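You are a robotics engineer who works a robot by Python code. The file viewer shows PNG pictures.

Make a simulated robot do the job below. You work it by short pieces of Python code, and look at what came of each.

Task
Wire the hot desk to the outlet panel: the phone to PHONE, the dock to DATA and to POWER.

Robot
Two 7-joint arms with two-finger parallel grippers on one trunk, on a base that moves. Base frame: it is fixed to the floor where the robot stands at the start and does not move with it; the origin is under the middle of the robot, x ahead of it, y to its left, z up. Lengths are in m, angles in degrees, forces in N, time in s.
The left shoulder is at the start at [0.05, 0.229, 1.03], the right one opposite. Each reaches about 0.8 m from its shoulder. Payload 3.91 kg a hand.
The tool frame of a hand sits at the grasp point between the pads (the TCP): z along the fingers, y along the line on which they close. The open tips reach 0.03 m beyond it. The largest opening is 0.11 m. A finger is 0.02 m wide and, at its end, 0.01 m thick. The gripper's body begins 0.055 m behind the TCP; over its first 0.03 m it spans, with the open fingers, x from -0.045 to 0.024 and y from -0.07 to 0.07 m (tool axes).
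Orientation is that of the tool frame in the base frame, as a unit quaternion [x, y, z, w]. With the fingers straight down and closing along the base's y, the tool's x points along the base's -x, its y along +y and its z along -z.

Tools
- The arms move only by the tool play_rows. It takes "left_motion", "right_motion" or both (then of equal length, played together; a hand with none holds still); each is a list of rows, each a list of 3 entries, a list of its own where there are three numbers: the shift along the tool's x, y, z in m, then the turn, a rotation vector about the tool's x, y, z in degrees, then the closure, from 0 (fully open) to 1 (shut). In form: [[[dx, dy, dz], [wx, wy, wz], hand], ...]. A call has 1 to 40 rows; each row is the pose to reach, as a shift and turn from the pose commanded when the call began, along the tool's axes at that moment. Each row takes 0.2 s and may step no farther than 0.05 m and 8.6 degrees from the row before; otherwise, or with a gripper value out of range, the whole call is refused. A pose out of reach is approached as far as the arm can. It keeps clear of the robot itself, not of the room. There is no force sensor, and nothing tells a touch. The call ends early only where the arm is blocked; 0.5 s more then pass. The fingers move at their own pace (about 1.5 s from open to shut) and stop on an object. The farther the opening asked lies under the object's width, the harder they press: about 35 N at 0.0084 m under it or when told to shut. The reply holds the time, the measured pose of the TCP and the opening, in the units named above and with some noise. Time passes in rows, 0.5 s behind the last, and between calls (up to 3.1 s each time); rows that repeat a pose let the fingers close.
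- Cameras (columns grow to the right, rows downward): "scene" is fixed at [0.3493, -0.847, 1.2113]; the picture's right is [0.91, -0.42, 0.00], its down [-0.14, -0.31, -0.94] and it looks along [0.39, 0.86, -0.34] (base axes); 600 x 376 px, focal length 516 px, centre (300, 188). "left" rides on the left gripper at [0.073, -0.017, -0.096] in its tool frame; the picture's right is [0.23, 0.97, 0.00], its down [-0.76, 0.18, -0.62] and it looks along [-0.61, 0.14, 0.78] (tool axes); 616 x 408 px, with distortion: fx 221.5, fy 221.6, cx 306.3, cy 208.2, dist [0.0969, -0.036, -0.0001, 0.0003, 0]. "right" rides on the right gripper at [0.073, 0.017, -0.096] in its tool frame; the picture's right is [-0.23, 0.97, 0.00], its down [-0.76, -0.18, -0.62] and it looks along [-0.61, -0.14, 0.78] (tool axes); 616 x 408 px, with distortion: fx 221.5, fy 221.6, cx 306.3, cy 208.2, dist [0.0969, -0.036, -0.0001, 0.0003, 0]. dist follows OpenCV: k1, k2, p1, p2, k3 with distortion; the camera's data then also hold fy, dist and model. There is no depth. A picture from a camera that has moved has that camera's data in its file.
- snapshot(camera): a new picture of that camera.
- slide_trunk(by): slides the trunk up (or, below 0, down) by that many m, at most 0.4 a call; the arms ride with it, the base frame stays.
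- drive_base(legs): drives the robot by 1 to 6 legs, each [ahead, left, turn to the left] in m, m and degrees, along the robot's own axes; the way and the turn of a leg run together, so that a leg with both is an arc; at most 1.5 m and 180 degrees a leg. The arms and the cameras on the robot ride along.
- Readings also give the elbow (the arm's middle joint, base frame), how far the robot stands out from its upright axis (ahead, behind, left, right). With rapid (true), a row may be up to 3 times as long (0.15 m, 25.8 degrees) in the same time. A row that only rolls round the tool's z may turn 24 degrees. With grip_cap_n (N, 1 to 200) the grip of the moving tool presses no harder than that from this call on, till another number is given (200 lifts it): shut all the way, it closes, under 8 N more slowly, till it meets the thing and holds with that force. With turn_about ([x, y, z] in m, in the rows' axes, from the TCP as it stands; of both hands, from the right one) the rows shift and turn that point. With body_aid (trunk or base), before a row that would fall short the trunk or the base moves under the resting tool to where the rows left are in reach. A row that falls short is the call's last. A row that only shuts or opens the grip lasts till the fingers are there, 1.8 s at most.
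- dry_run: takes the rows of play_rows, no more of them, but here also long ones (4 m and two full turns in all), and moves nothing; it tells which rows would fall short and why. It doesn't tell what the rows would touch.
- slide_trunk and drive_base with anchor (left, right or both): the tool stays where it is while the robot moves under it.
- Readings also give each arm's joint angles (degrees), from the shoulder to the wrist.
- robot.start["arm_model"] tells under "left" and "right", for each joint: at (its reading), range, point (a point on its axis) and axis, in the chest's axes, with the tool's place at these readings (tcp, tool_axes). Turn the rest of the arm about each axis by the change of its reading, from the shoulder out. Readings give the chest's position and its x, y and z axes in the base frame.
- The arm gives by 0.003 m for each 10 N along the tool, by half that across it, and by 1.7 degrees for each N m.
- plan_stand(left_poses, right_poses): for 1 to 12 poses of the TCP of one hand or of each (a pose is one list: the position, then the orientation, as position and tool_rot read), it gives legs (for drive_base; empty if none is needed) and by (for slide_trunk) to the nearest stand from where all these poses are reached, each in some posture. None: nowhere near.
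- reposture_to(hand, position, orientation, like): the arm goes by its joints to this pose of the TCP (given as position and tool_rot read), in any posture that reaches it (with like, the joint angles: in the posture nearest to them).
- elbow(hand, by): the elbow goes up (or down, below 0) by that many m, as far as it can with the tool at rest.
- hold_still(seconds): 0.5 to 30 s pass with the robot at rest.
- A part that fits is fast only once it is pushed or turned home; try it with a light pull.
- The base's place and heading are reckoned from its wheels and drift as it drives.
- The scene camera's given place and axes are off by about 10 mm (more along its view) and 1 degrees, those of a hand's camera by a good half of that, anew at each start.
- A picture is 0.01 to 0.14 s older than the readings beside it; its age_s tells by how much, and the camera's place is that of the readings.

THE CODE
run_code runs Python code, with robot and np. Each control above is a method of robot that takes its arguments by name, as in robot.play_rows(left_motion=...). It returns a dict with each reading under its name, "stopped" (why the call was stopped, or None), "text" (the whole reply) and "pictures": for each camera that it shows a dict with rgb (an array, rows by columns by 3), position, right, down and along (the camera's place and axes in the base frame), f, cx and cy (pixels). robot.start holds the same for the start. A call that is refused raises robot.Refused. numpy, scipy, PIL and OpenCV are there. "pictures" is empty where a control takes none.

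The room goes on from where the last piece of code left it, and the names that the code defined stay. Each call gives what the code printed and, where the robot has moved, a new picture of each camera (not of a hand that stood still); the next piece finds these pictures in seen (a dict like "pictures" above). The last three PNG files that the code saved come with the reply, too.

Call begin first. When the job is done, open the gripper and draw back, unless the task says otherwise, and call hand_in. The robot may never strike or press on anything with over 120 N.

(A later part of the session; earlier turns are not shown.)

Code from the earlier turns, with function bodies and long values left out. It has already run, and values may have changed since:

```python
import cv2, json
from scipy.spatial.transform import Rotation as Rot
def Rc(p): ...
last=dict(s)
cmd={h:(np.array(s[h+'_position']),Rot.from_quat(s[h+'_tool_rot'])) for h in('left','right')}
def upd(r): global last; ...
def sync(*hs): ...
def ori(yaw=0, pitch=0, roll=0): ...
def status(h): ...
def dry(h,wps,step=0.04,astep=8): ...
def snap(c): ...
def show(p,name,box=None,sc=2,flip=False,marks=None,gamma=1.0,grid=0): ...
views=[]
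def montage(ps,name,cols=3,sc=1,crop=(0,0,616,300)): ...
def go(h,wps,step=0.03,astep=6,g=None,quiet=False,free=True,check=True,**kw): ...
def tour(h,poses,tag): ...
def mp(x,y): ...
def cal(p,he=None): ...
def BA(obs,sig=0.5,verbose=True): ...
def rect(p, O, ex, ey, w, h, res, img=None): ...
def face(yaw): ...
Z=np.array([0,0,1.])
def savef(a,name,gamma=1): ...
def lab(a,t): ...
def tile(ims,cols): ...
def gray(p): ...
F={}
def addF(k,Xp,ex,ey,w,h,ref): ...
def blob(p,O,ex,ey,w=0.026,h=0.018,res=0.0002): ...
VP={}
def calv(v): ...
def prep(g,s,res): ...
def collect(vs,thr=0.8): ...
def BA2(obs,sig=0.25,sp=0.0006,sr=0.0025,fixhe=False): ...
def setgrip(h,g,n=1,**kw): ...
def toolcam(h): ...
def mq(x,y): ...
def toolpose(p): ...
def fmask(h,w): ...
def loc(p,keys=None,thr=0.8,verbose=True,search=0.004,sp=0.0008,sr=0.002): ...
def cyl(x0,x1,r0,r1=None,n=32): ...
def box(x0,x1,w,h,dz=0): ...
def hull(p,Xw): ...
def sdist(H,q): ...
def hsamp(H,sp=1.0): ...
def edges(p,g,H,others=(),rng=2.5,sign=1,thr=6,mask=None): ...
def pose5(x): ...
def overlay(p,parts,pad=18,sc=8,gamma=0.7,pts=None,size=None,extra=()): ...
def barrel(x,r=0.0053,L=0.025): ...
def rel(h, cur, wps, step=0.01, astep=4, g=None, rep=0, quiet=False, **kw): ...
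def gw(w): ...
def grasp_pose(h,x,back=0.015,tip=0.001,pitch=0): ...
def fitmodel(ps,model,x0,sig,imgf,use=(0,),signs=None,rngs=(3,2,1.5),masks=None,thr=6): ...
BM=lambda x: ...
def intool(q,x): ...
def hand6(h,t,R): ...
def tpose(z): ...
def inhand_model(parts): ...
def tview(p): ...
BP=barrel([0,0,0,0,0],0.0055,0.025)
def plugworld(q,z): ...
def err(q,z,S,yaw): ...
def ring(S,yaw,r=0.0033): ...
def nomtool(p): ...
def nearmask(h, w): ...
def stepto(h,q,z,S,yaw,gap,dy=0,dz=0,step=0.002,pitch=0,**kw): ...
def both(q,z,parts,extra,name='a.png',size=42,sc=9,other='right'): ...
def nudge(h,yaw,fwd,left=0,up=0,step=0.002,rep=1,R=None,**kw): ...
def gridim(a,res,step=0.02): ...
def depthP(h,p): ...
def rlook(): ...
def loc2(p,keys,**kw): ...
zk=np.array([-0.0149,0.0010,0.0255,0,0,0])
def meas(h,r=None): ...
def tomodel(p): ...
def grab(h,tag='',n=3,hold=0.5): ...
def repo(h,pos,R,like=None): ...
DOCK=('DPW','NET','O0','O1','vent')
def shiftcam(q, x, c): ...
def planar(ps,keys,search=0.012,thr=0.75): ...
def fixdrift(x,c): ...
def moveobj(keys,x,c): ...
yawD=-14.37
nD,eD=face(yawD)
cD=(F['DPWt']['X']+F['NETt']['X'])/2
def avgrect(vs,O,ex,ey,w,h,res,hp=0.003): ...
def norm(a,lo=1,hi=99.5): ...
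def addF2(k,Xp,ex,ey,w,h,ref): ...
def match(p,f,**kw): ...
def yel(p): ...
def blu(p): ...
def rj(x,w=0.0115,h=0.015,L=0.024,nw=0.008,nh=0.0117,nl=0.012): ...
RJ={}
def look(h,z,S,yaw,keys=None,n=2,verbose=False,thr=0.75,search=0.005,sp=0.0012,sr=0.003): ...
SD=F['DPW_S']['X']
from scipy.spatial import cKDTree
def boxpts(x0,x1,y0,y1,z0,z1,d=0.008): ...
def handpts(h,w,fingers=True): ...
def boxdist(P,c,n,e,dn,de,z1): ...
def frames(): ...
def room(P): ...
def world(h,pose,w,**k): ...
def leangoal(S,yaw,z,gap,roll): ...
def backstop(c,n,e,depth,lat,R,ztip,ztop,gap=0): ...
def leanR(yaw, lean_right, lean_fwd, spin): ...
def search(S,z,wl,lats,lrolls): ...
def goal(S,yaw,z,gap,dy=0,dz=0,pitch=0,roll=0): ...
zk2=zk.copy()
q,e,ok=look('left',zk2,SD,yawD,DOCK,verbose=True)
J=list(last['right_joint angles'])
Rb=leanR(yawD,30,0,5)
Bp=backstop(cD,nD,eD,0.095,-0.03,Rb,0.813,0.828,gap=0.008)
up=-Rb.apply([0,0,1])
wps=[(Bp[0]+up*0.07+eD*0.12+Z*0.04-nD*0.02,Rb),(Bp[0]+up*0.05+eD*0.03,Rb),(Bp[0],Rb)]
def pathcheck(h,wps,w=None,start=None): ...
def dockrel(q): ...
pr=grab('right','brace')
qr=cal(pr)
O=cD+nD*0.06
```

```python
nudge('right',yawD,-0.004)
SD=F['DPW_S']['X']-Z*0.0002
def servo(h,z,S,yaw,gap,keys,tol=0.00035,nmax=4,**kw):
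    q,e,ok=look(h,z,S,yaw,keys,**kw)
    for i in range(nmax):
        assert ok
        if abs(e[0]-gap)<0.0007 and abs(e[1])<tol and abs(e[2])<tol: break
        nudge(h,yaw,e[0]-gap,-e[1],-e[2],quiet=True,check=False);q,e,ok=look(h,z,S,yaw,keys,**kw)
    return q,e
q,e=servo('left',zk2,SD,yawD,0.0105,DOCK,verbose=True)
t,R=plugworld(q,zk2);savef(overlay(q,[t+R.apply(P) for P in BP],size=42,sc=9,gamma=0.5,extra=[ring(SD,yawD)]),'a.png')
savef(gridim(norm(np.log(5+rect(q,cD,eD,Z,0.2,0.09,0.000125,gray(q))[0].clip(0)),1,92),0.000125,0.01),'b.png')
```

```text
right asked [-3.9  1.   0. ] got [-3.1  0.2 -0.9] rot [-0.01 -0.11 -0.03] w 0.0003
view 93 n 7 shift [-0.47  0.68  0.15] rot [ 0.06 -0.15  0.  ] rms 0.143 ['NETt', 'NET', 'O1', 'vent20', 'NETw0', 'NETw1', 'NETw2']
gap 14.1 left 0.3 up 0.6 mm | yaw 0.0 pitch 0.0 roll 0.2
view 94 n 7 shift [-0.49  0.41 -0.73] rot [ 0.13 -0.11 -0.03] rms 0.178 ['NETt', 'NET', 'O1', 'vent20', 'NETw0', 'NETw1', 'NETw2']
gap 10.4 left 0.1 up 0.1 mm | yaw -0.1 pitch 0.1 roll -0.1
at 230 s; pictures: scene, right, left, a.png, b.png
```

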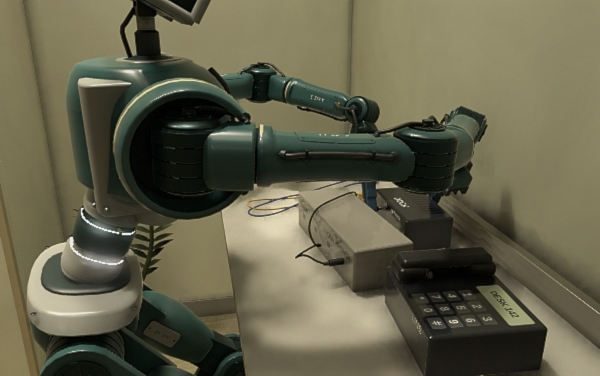

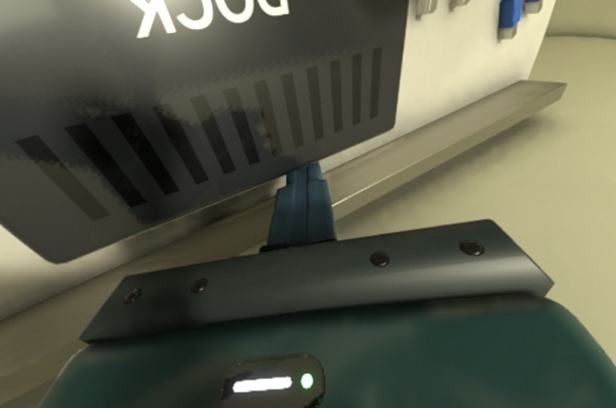

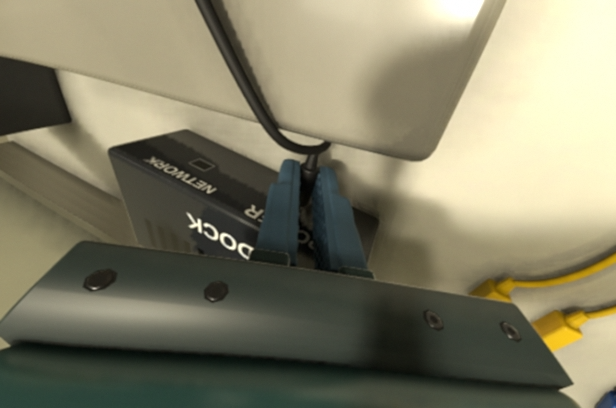

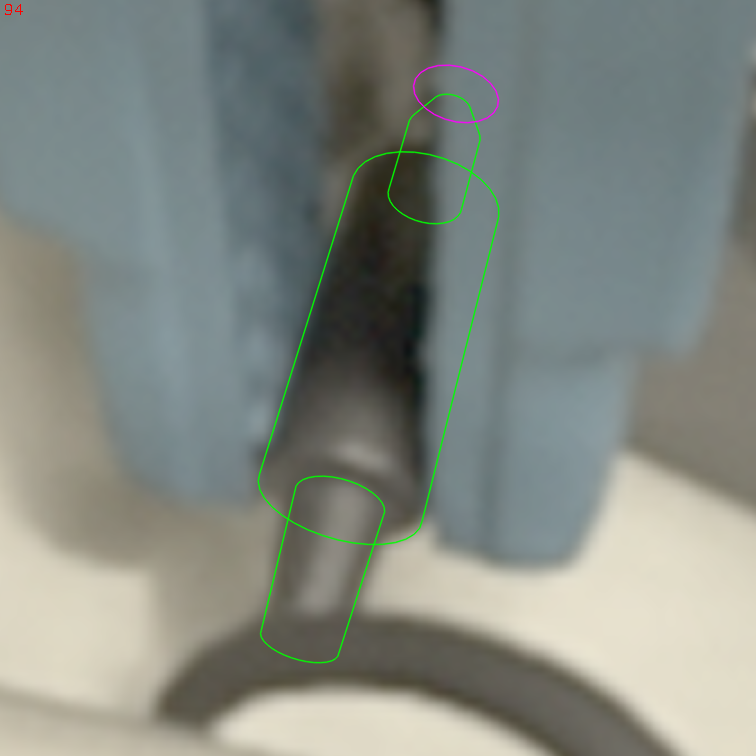

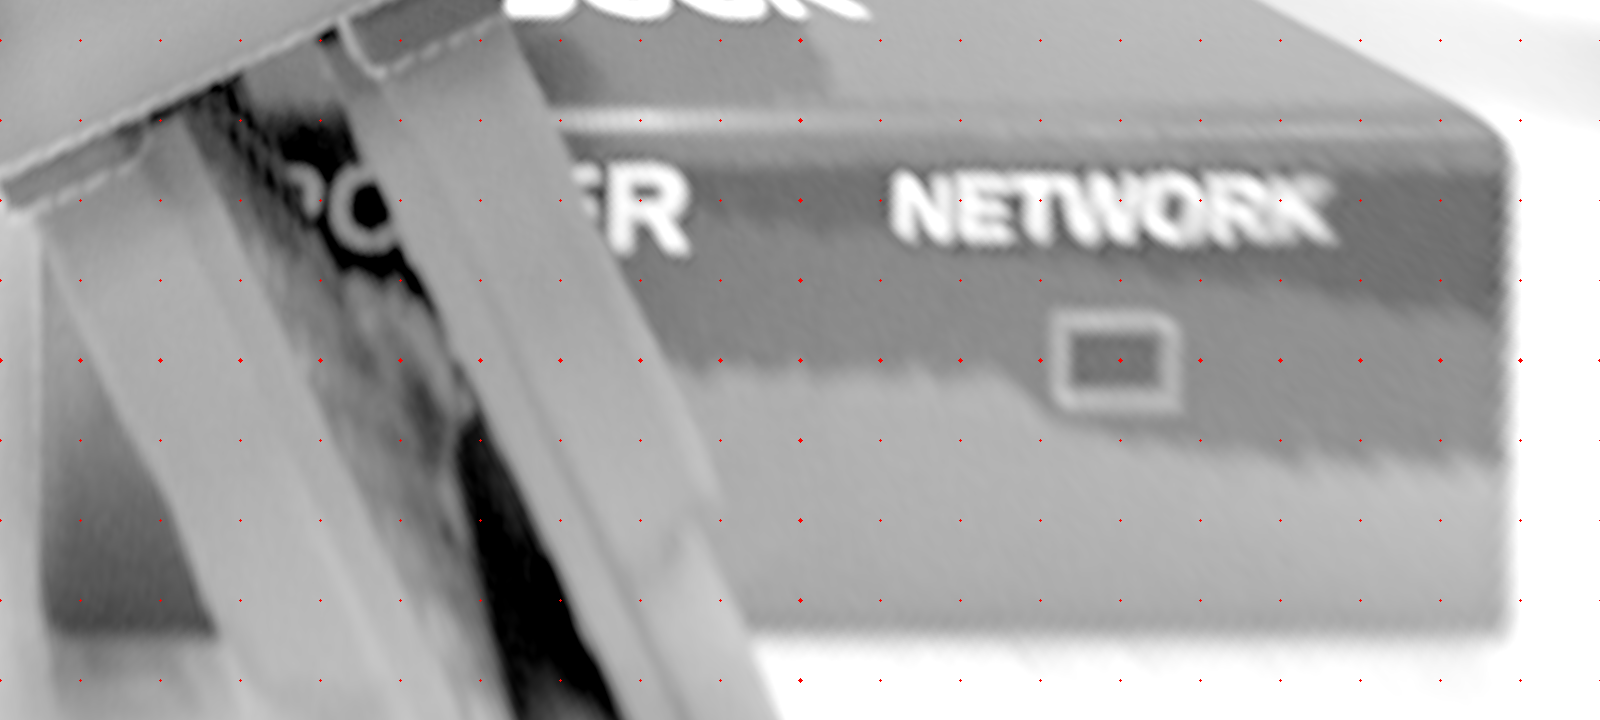

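```python
p=grab('left','ih',n=6)
def ihz(v,z,size=32,sc=14,gamma=0.5,parts=BP): 
    a=overlay(tview(views[v]),inhand_model(parts)(z),size=size,sc=sc,gamma=gamma);return a
def crop(v,box=(285,140,335,215),sc=9,g=0.5):
    a=views[v]['f32'][box[1]:box[3],box[0]:box[2]][::-1,::-1];a=cv2.resize(np.ascontiguousarray(a),None,fx=sc,fy=sc,interpolation=cv2.INTER_CUBIC).clip(0,255)
    a=255*(a/255)**g
    for y in range(0,a.shape[0],5*sc): a[y,::4]=(255,0,0)
    for x in range(0,a.shape[1],5*sc): a[::4,x]=(255,0,0)
    return lab(a,v)
savef(np.hstack([crop(v) for v in(83,85,88,p['id'])]),'a.png')
```

```text
at 231 s; pictures: scene, a.png
```

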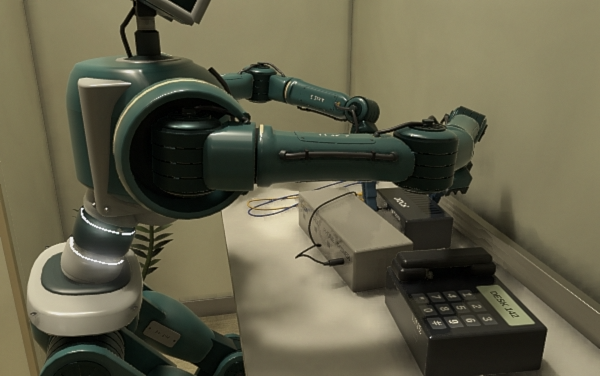

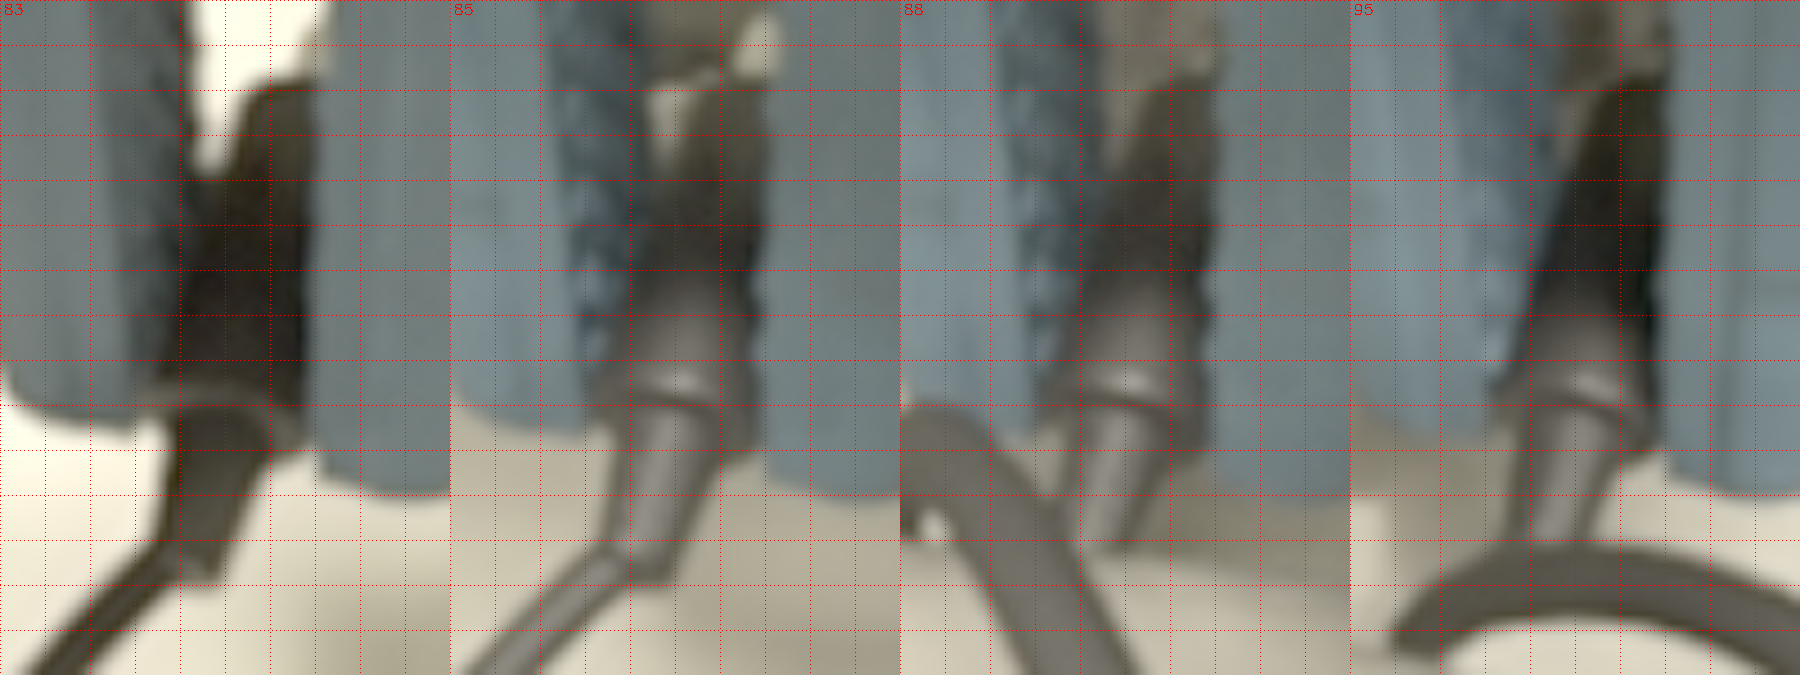

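```python
def push(h,z,S,yaw,keys,n,d=0.003,stop=0.0003,**kw):
    tot=0
    for i in range(n):
        r=nudge(h,yaw,d,quiet=True,check=False);tot+=d
        if r['bad']: break
        print('pushed %.1f'%(tot*1e3),end=' ');q,e,ok=look(h,z,S,yaw,keys,**kw)
        if ok: print('      shift',(Rc(q)@VP[q['id']][:3]*1e3).round(1),np.degrees(Rc(q)@VP[q['id']][3:]).round(2))
        if not ok or e[0]<stop: break
    return q,e
q,e=push('left',zk2,SD,yawD,DOCK,3,sp=0.002,sr=0.004)
```

```text
pushed 3.0 gap 8.7 left 0.0 up 0.2 mm | yaw -0.2 pitch 0.0 roll 0.0
      shift [-0.8  1.3  0.6] [ 0.04 -0.12  0.04]
pushed 6.0 gap 6.9 left -0.2 up -0.0 mm | yaw -0.1 pitch -0.0 roll -0.0
      shift [-0.7  0.1  0.7] [ 0.05 -0.06  0.02]
pushed 9.0 gap 5.7 left 0.1 up 0.3 mm | yaw -0.0 pitch -0.3 roll 0.1
      shift [-2.2 -0.3  1.2] [ 0.08 -0.06  0.37]
at 235 s; pictures: scene, left
```

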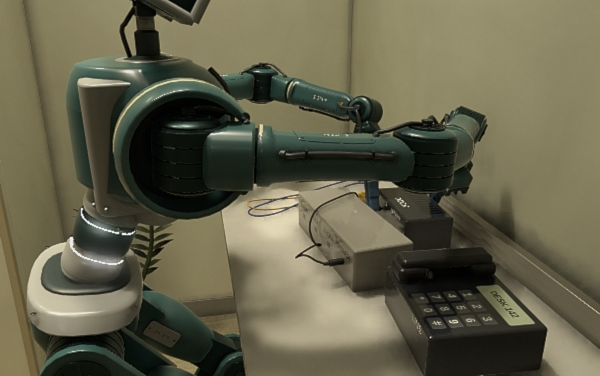

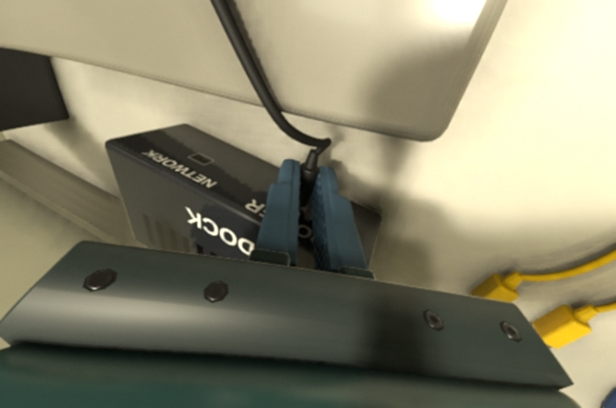

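```python
q,e=push('left',zk2,SD,yawD,DOCK,4,d=0.0025,sp=0.003,sr=0.006,search=0.007)
```

```text
pushed 2.5 gap 5.3 left 0.2 up 0.6 mm | yaw 0.5 pitch -0.3 roll 0.3
      shift [-3.8 -0.4  0.4] [ 0.22 -0.24  0.93]
pushed 5.0 gap 2.8 left -0.0 up 0.4 mm | yaw 0.8 pitch -0.1 roll 0.3
      shift [-3.8 -0.3 -0.2] [ 0.31 -0.33  1.2 ]
pushed 7.5 gap 0.8 left 0.2 up 0.5 mm | yaw 0.6 pitch -0.4 roll 0.3
      shift [-4.9 -2.2 -0.6] [ 0.15 -0.2   0.97]
pushed 10.0 gap 0.9 left 0.2 up 0.4 mm | yaw 0.8 pitch -0.5 roll 0.3
      shift [-5.  -1.8  0.9] [ 0.16 -0.3   1.29]
at 240 s; pictures: scene, left
```

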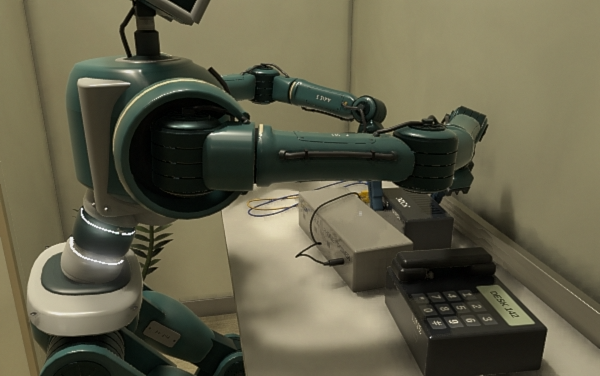

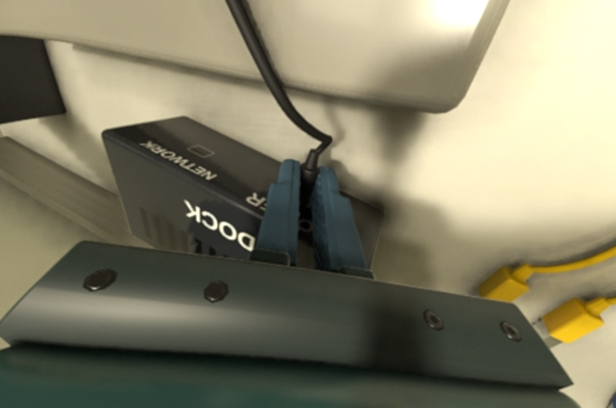

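```python
q,e=push('left',zk2,SD,yawD,DOCK,3,d=-0.003,stop=-1,sp=0.003,sr=0.006,search=0.007)
```

```text
pushed -3.0 gap 0.7 left 0.0 up 0.3 mm | yaw 0.9 pitch -0.3 roll 0.3
      shift [-6.5 -0.3 -0.6] [ 0.19 -0.3   1.43]
pushed -6.0 gap 0.8 left 0.1 up 0.3 mm | yaw 0.7 pitch 0.1 roll 0.3
      shift [-3.1 -2.1 -0.1] [ 0.26 -0.22  0.92]
pushed -9.0 gap 0.9 left 0.1 up 0.4 mm | yaw 0.6 pitch 0.3 roll 0.3
      shift [-1.7 -1.2  1.6] [ 0.24 -0.34  0.63]
at 243 s; pictures: scene
```

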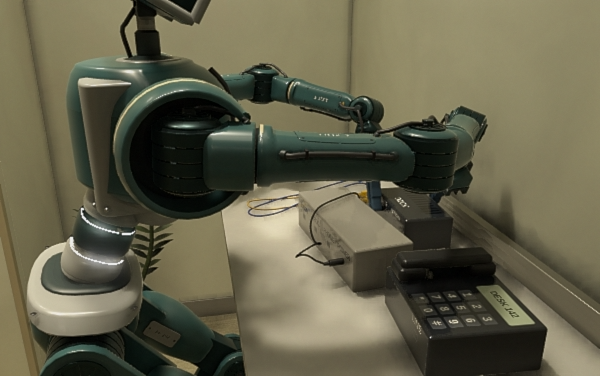

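```python
nudge('left',yawD,0.002)
setgrip('left',gw(0.026))
sync();pL,RL=cmd['left'];upL=-RL.apply([0,0,1])
nudge('right',yawD,0.006)
go('left',[(pL+upL*0.05-nD*0.005,RL)],step=0.01)
pR,RR=meas('right')
w_=[(pR+up*0.05+eD*0.03,RR),(pR+up*0.07+eD*0.15+Z*0.04-nD*0.04,RR),((0.82,-0.33,1.0),ori(-10,0))]
pathcheck('right',w_);go('right',w_,step=0.015)
setgrip('left',0.0)
chk=[]
for pos,R in(((0.90,0.075,0.90),ori(-50,0)),((0.90,0.01,0.90),ori(-14,0)),((0.91,-0.02,0.90),ori(30,0))):
    pathcheck('left',[(pos,R)]);go('left',[(pos,R)]);chk.append(grab('left','chk'))
x,c=planar(chk,DOCK,search=0.006)
montage(chk,'a.png',sc=2,crop=(150,60,450,290))
```

```text
left asked [ 1.9 -0.5  0. ] got [ 0.1 -0.   0. ] rot [ 0.01  0.11 -0.02] w 0.0105
left width 0.0265 None
right asked [ 5.8 -1.5  0. ] got [5.9 0.3 0.5] rot [-0.02  0.17  0.29] w 0.0003
left t 247.7 pos [0.9261 0.0578 0.8685] err mm [0.7 1.4 1.9] rot err [0. 0. 0.] w 0.0265 J [92.0, 36.6, -92.6, 93.9, -70.7, 70.6, -136.3]
{'wall': 0.023, 'rail': 0.025, 'dock': 0.01, 'desk': 0.049, 'hand': 0.035}
{'wall': 0.024, 'rail': 0.049, 'dock': 0.027}
{}
right t 253.9 pos [ 0.8178 -0.3334  0.9976] err mm [-2.2 -3.4 -2.4] rot err [ 0.4 -0.3 -0. ] w 0.0003 J [110.8, 66.9, -87.7, 108.7, -74.7, 106.9, -129.8]
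left width 0.1102 None
{'dock': 0.019, 'panel': 0.029, 'desk': 0.054}
left t 257.4 pos [0.8994 0.0755 0.8989] err mm [-0.6  0.5 -1.1] rot err [-0.1 -0.3  0.2] w 0.1102 J [102.8, 29.8, -97.3, 99.9, -79.5, 87.1, -156.4]
{'dock': 0.044, 'panel': 0.031}
left t 259.4 pos [0.8988 0.0091 0.9001] err mm [-1.2 -0.9  0.1] rot err [0.2 0.1 0.1] w 0.1102 J [103.1, 17.9, -97.8, 91.2, -77.6, 86.4, -117.7]
{'dock': 0.042, 'panel': 0.032}
left t 261.9 pos [ 0.9116 -0.0195  0.8994] err mm [ 1.6  0.5 -0.6] rot err [0.1 0.  0.2] w 0.1102 J [104.9, 11.9, -100.6, 84.2, -74.7, 84.4, -75.3]
n 31 camera shift mm [-0.43 -0.73 -0.15] yaw 0.15 med px 0.077
at 262 s; pictures: scene, right, left, a.png
```

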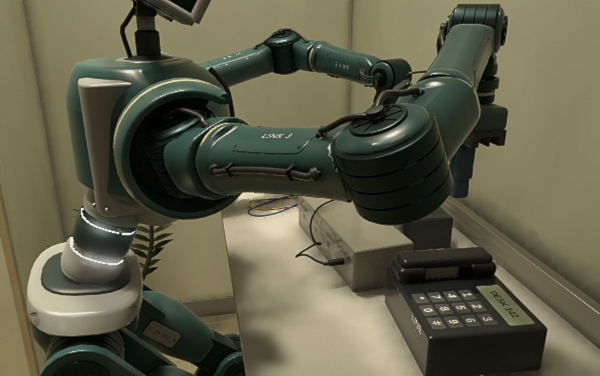

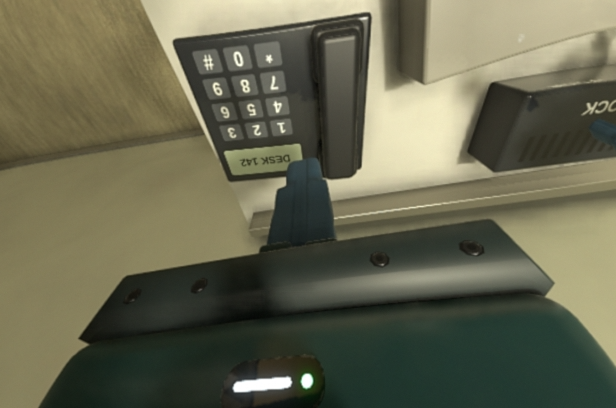

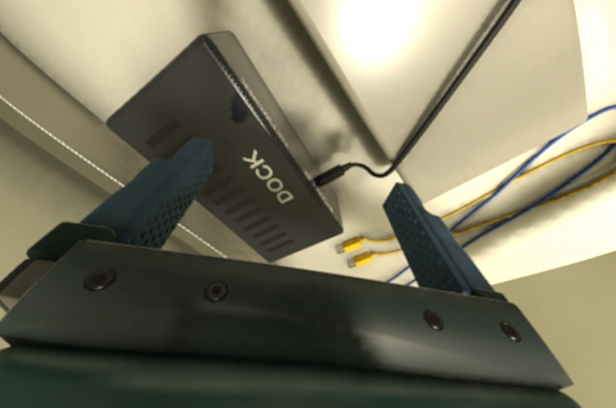

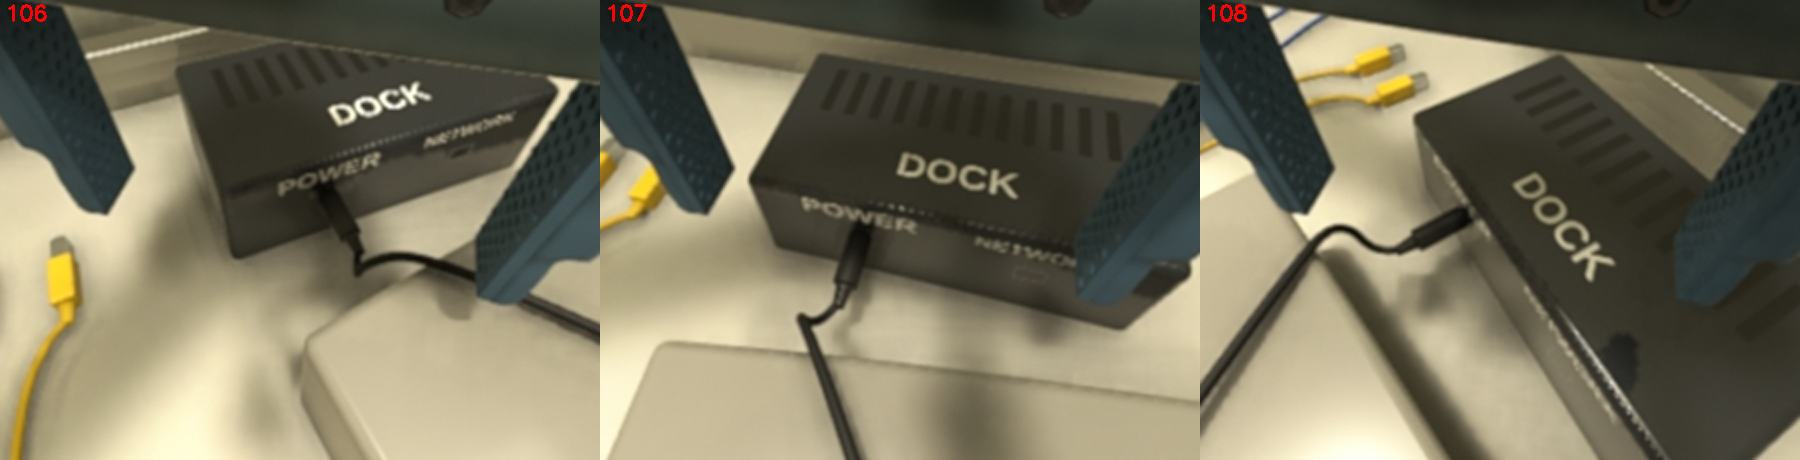

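```python
moveobj(DOCK,x,c)
qs=[loc(p,keys=DOCK,sp=0.0012) for p in chk]
SD=F['DPW_S']['X'];yD=np.degrees(np.arctan2(F['DPW_S']['ex'][0],-F['DPW_S']['ex'][1]))
xx,info=fitmodel(qs,BM,np.r_[SD,yD,0],[.002,.001,.001,2,2],gray,use=(0,2),thr=4);d=xx[:3]-SD
print('gap',-d@face(yD)[0],'left',-d@face(yD)[1],'up',d[2],xx[3]-yD,xx[4],info['med'],info['n'],info['sd'])
savef(np.hstack([overlay(q,BM(np.r_[SD,yD,0]),size=30,sc=10,gamma=0.55) for q in qs]),'a.png')
```

```text
view 106 n 12 shift [-0.01  0.39 -0.7 ] rot [ 0.04 -0.05  0.05] rms 0.083 ['DPWt', 'NETt', 'NET', 'O0', 'O1', 'vent00', 'NETw0', 'NETw1', 'NETw2', 'DPWw0', 'DPWw1', 'DPWw2']
view 107 n 13 shift [ 0.42 -0.62  0.21] rot [ 0.01  0.03 -0.01] rms 0.087 ['DPWt', 'O0', 'O1', 'vent00', 'vent01', 'vent10', 'vent11', 'vent21', 'NETw0', 'NETw1', 'DPWw0', 'DPWw1', 'DPWw2']
view 108 n 6 shift [-0.32  0.06 -0.07] rot [0.02 0.07 0.02] rms 0.531 ['O0', 'O1', 'vent00', 'vent01', 'vent10', 'vent11']
gap 0.000520856725558827 left -0.00048294731571520144 up 1.6164070745672277e-05 0.17641098002740208 0.0447350715270044 0.103 227 [0.0001 0.0001 0.0002 0.2791 0.6488]
at 262 s; pictures: a.png
```

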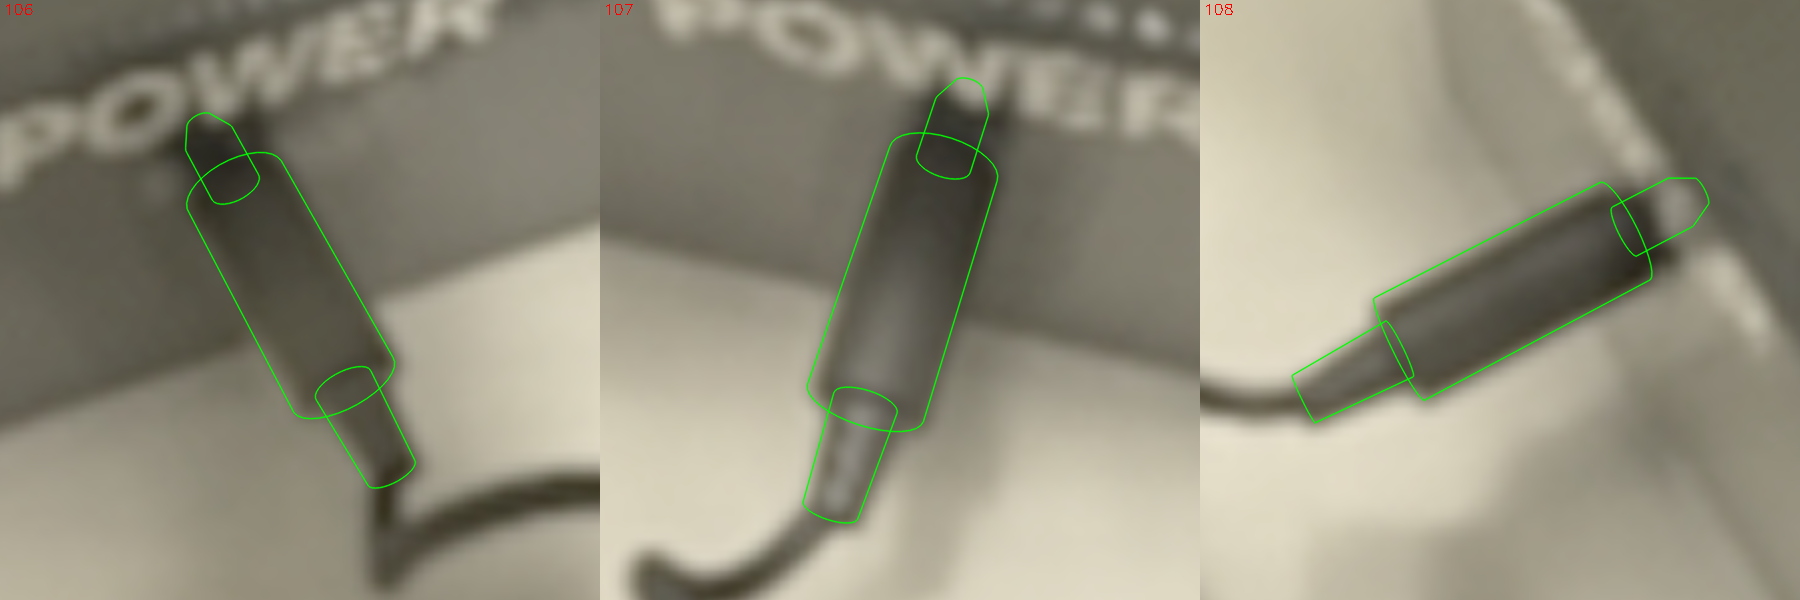

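```python
cl=[]
for pos,R in(((0.98,0.17,0.87),ori(-14,0)),((1.0,0.18,0.81),ori(-14,0)),((1.0,0.18,0.87),ori(-14,0)),((1.02,0.26,0.86),ori(70,0)),((1.035,0.275,0.81),ori(70,10)),((1.03,0.28,0.86),ori(30,0)),((1.05,0.282,0.81),ori(5,5)),((1.0,0.25,0.86),ori(-25,10))):
    pathcheck('left',[(pos,R)])
    try: go('left',[(pos,R)])
    except RuntimeError as ex: print(ex);continue
    cl.append(grab('left','rj',n=4))
montage(cl,'a.png',cols=3,sc=1.5,crop=(100,0,520,280))
```

```text
{'dock': 0.019, 'panel': 0.03}
left t 264.5 pos [0.9795 0.1703 0.8696] err mm [-0.5  0.3 -0.4] rot err [-0.5  0.1 -0. ] w 0.1102 J [100.0, 37.5, -101.5, 86.1, -81.4, 84.9, -142.3]
{'dock': 0.036, 'desk': 0.02}
left t 266.0 pos [0.9984 0.1791 0.8102] err mm [-1.6 -0.9  0.2] rot err [0.  0.  0.1] w 0.1102 J [95.5, 35.3, -105.6, 80.2, -83.5, 78.6, -146.1]
{'dock': 0.04, 'desk': 0.022}
left t 267.3 pos [1.0016 0.1776 0.868 ] err mm [ 1.6 -2.4 -2. ] rot err [0.  0.1 0.1] w 0.1102 J [100.5, 35.6, -102.7, 79.8, -80.5, 85.2, -146.9]
{'dock': 0.049}
left t 271.0 pos [1.0205 0.262  0.8595] err mm [ 0.5  2.  -0.5] rot err [-0.1  0.2 -0.1] w 0.1102 J [101.8, 42.2, -107.8, 74.5, -78.8, 83.1, -75.8]
{'rail': 0.045, 'desk': 0.019}
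left t 272.3 pos [1.0333 0.2752 0.8111] err mm [-1.7  0.2  1.1] rot err [-0.1 -0.   0. ] w 0.1102 J [98.3, 39.0, -112.2, 73.6, -88.4, 78.6, -71.6]
{'rail': 0.047, 'desk': 0.02}
left t 274.5 pos [1.0301 0.2811 0.8593] err mm [ 0.1  1.1 -0.7] rot err [-0.3 -0.3  0.2] w 0.1102 J [100.0, 43.0, -105.3, 71.2, -80.2, 84.1, -118.7]
{'desk': 0.019}
left t 276.4 pos [1.0502 0.2823 0.8105] err mm [0.2 0.3 0.5] rot err [ 0.   0.2 -0.4] w 0.1102 J [95.6, 41.4, -107.4, 68.9, -83.8, 75.1, -144.6]
{'desk': 0.02}
left t 278.6 pos [1.0004 0.2485 0.8614] err mm [ 0.4 -1.5  1.4] rot err [-0.2 -0.2  0. ] w 0.1102 J [101.1, 50.7, -104.0, 90.2, -86.1, 74.9, -161.8]
at 279 s; pictures: scene, left, a.png
```

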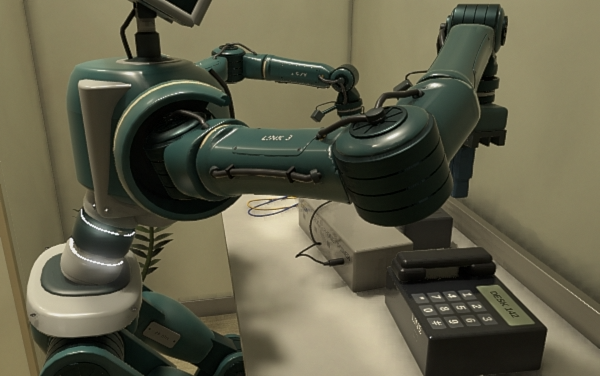

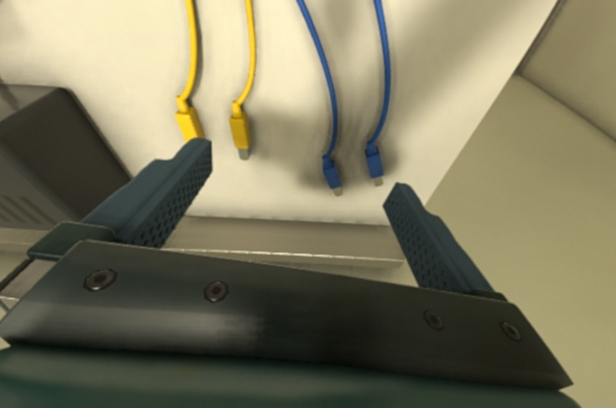

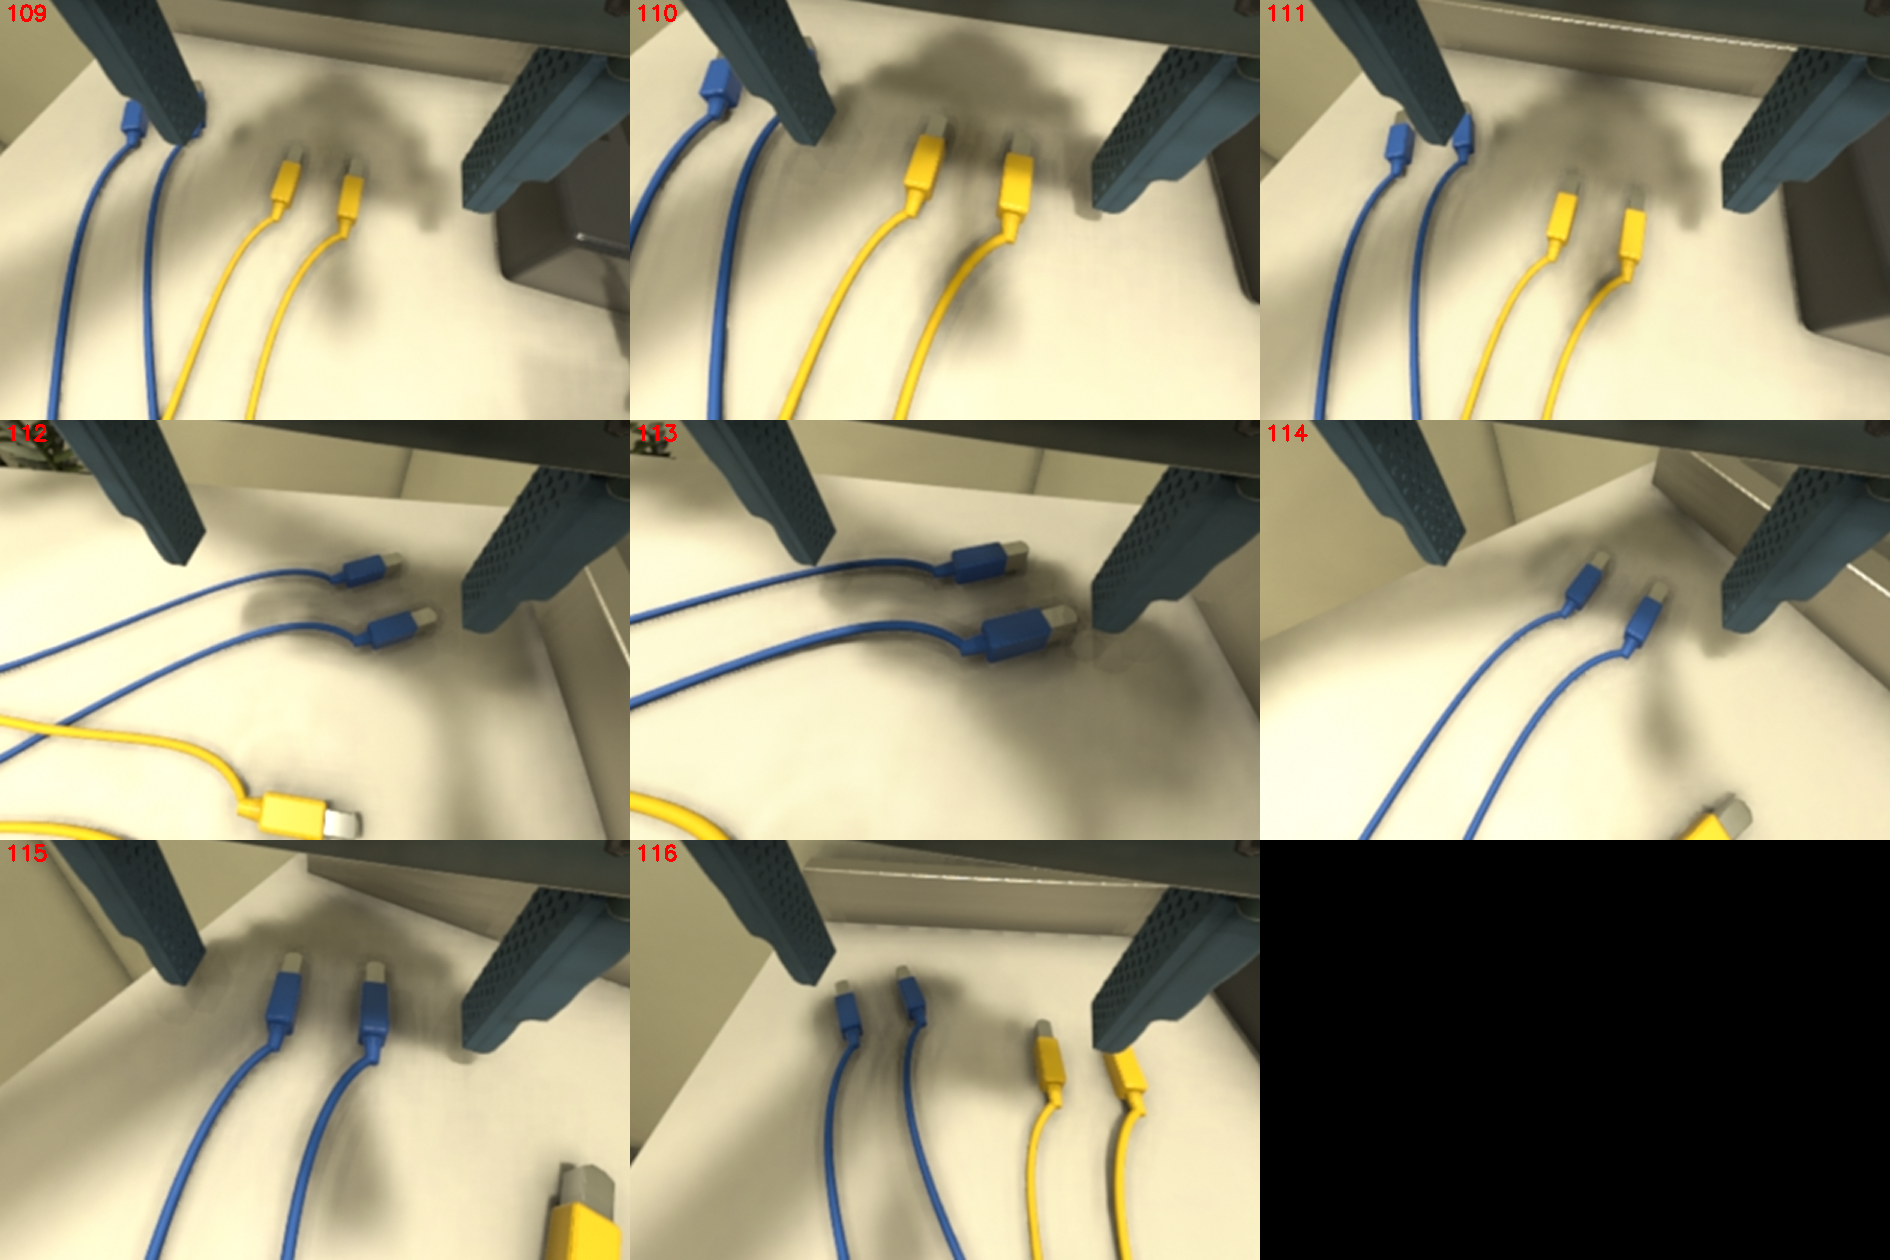

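```python
def rj(x,w=0.011,h=0.014,L=0.024,nw=0.008,nh=0.0117,nl=0.012):
    t,R=pose5(x)
    nose=np.vstack([box(0,nl-0.002,nw,nh),box(nl-0.001,nl,nw-0.002,nh-0.002)])
    return [t+R.apply(P) for P in(box(-L,0,w,h),nose,cyl(-L-0.009,-L,0.0026,0.0032))]
ps=[cal(p) for p in cl]
for nm,x0,im,ii in(('y1',[1.0135,0.1895,0.767,-14,0,0],yel,(0,1,2,3,7)),('y2',[1.0035,0.1505,0.767,-14,0,0],yel,(0,1,2)),('b2',[1.073,0.262,0.767,7,0,0],blu,(3,4,5,6,7)),('b1',[1.066,0.301,0.767,7,0,0],blu,(2,3,4,5,6,7))):
    pp=[ps[i] for i in ii]
    x,info=fitmodel(pp,lambda x:rj(x[:6],*x[6:9]),x0+[0.011,0.014,0.024],[.003,.003,.001,8,1,1,.003,.003,.003],im,rngs=(5,4,3,2,1.5),thr=10)
    print(nm,x,info['med'],info['n']);RJ[nm]=x
x=RJ['b2'];savef(tile([overlay(ps[i],rj(x[:6],*x[6:9]),size=36,sc=8,gamma=0.7) for i in(3,4,5,6,7)]+[overlay(ps[3],rj(RJ['y1'][:6],*RJ['y1'][6:9]),size=48,sc=6,gamma=1)],3),'a.png')
a=show(cl[4],'b.png',(210,110,330,210),12,True,gamma=0.6)
```

```text
y1 [  1.0101   0.1899   0.7687 -14.1787  -0.6072  -1.4151   0.0101   0.015
   0.0218] 0.264 243
y2 [  1.0036   0.1502   0.7647 -13.7449   0.4342   0.2118   0.0117   0.0156
   0.0233] 0.272 235
b2 [ 1.0703  0.2615  0.7686 10.5812 -0.2498  0.272   0.0102  0.0132  0.0238] 0.248 318
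b1 [ 1.065   0.3024  0.7661 11.0231 -0.5177  0.2834  0.0102  0.0123  0.0251] 0.229 309
at 279 s; pictures: a.png, b.png
```

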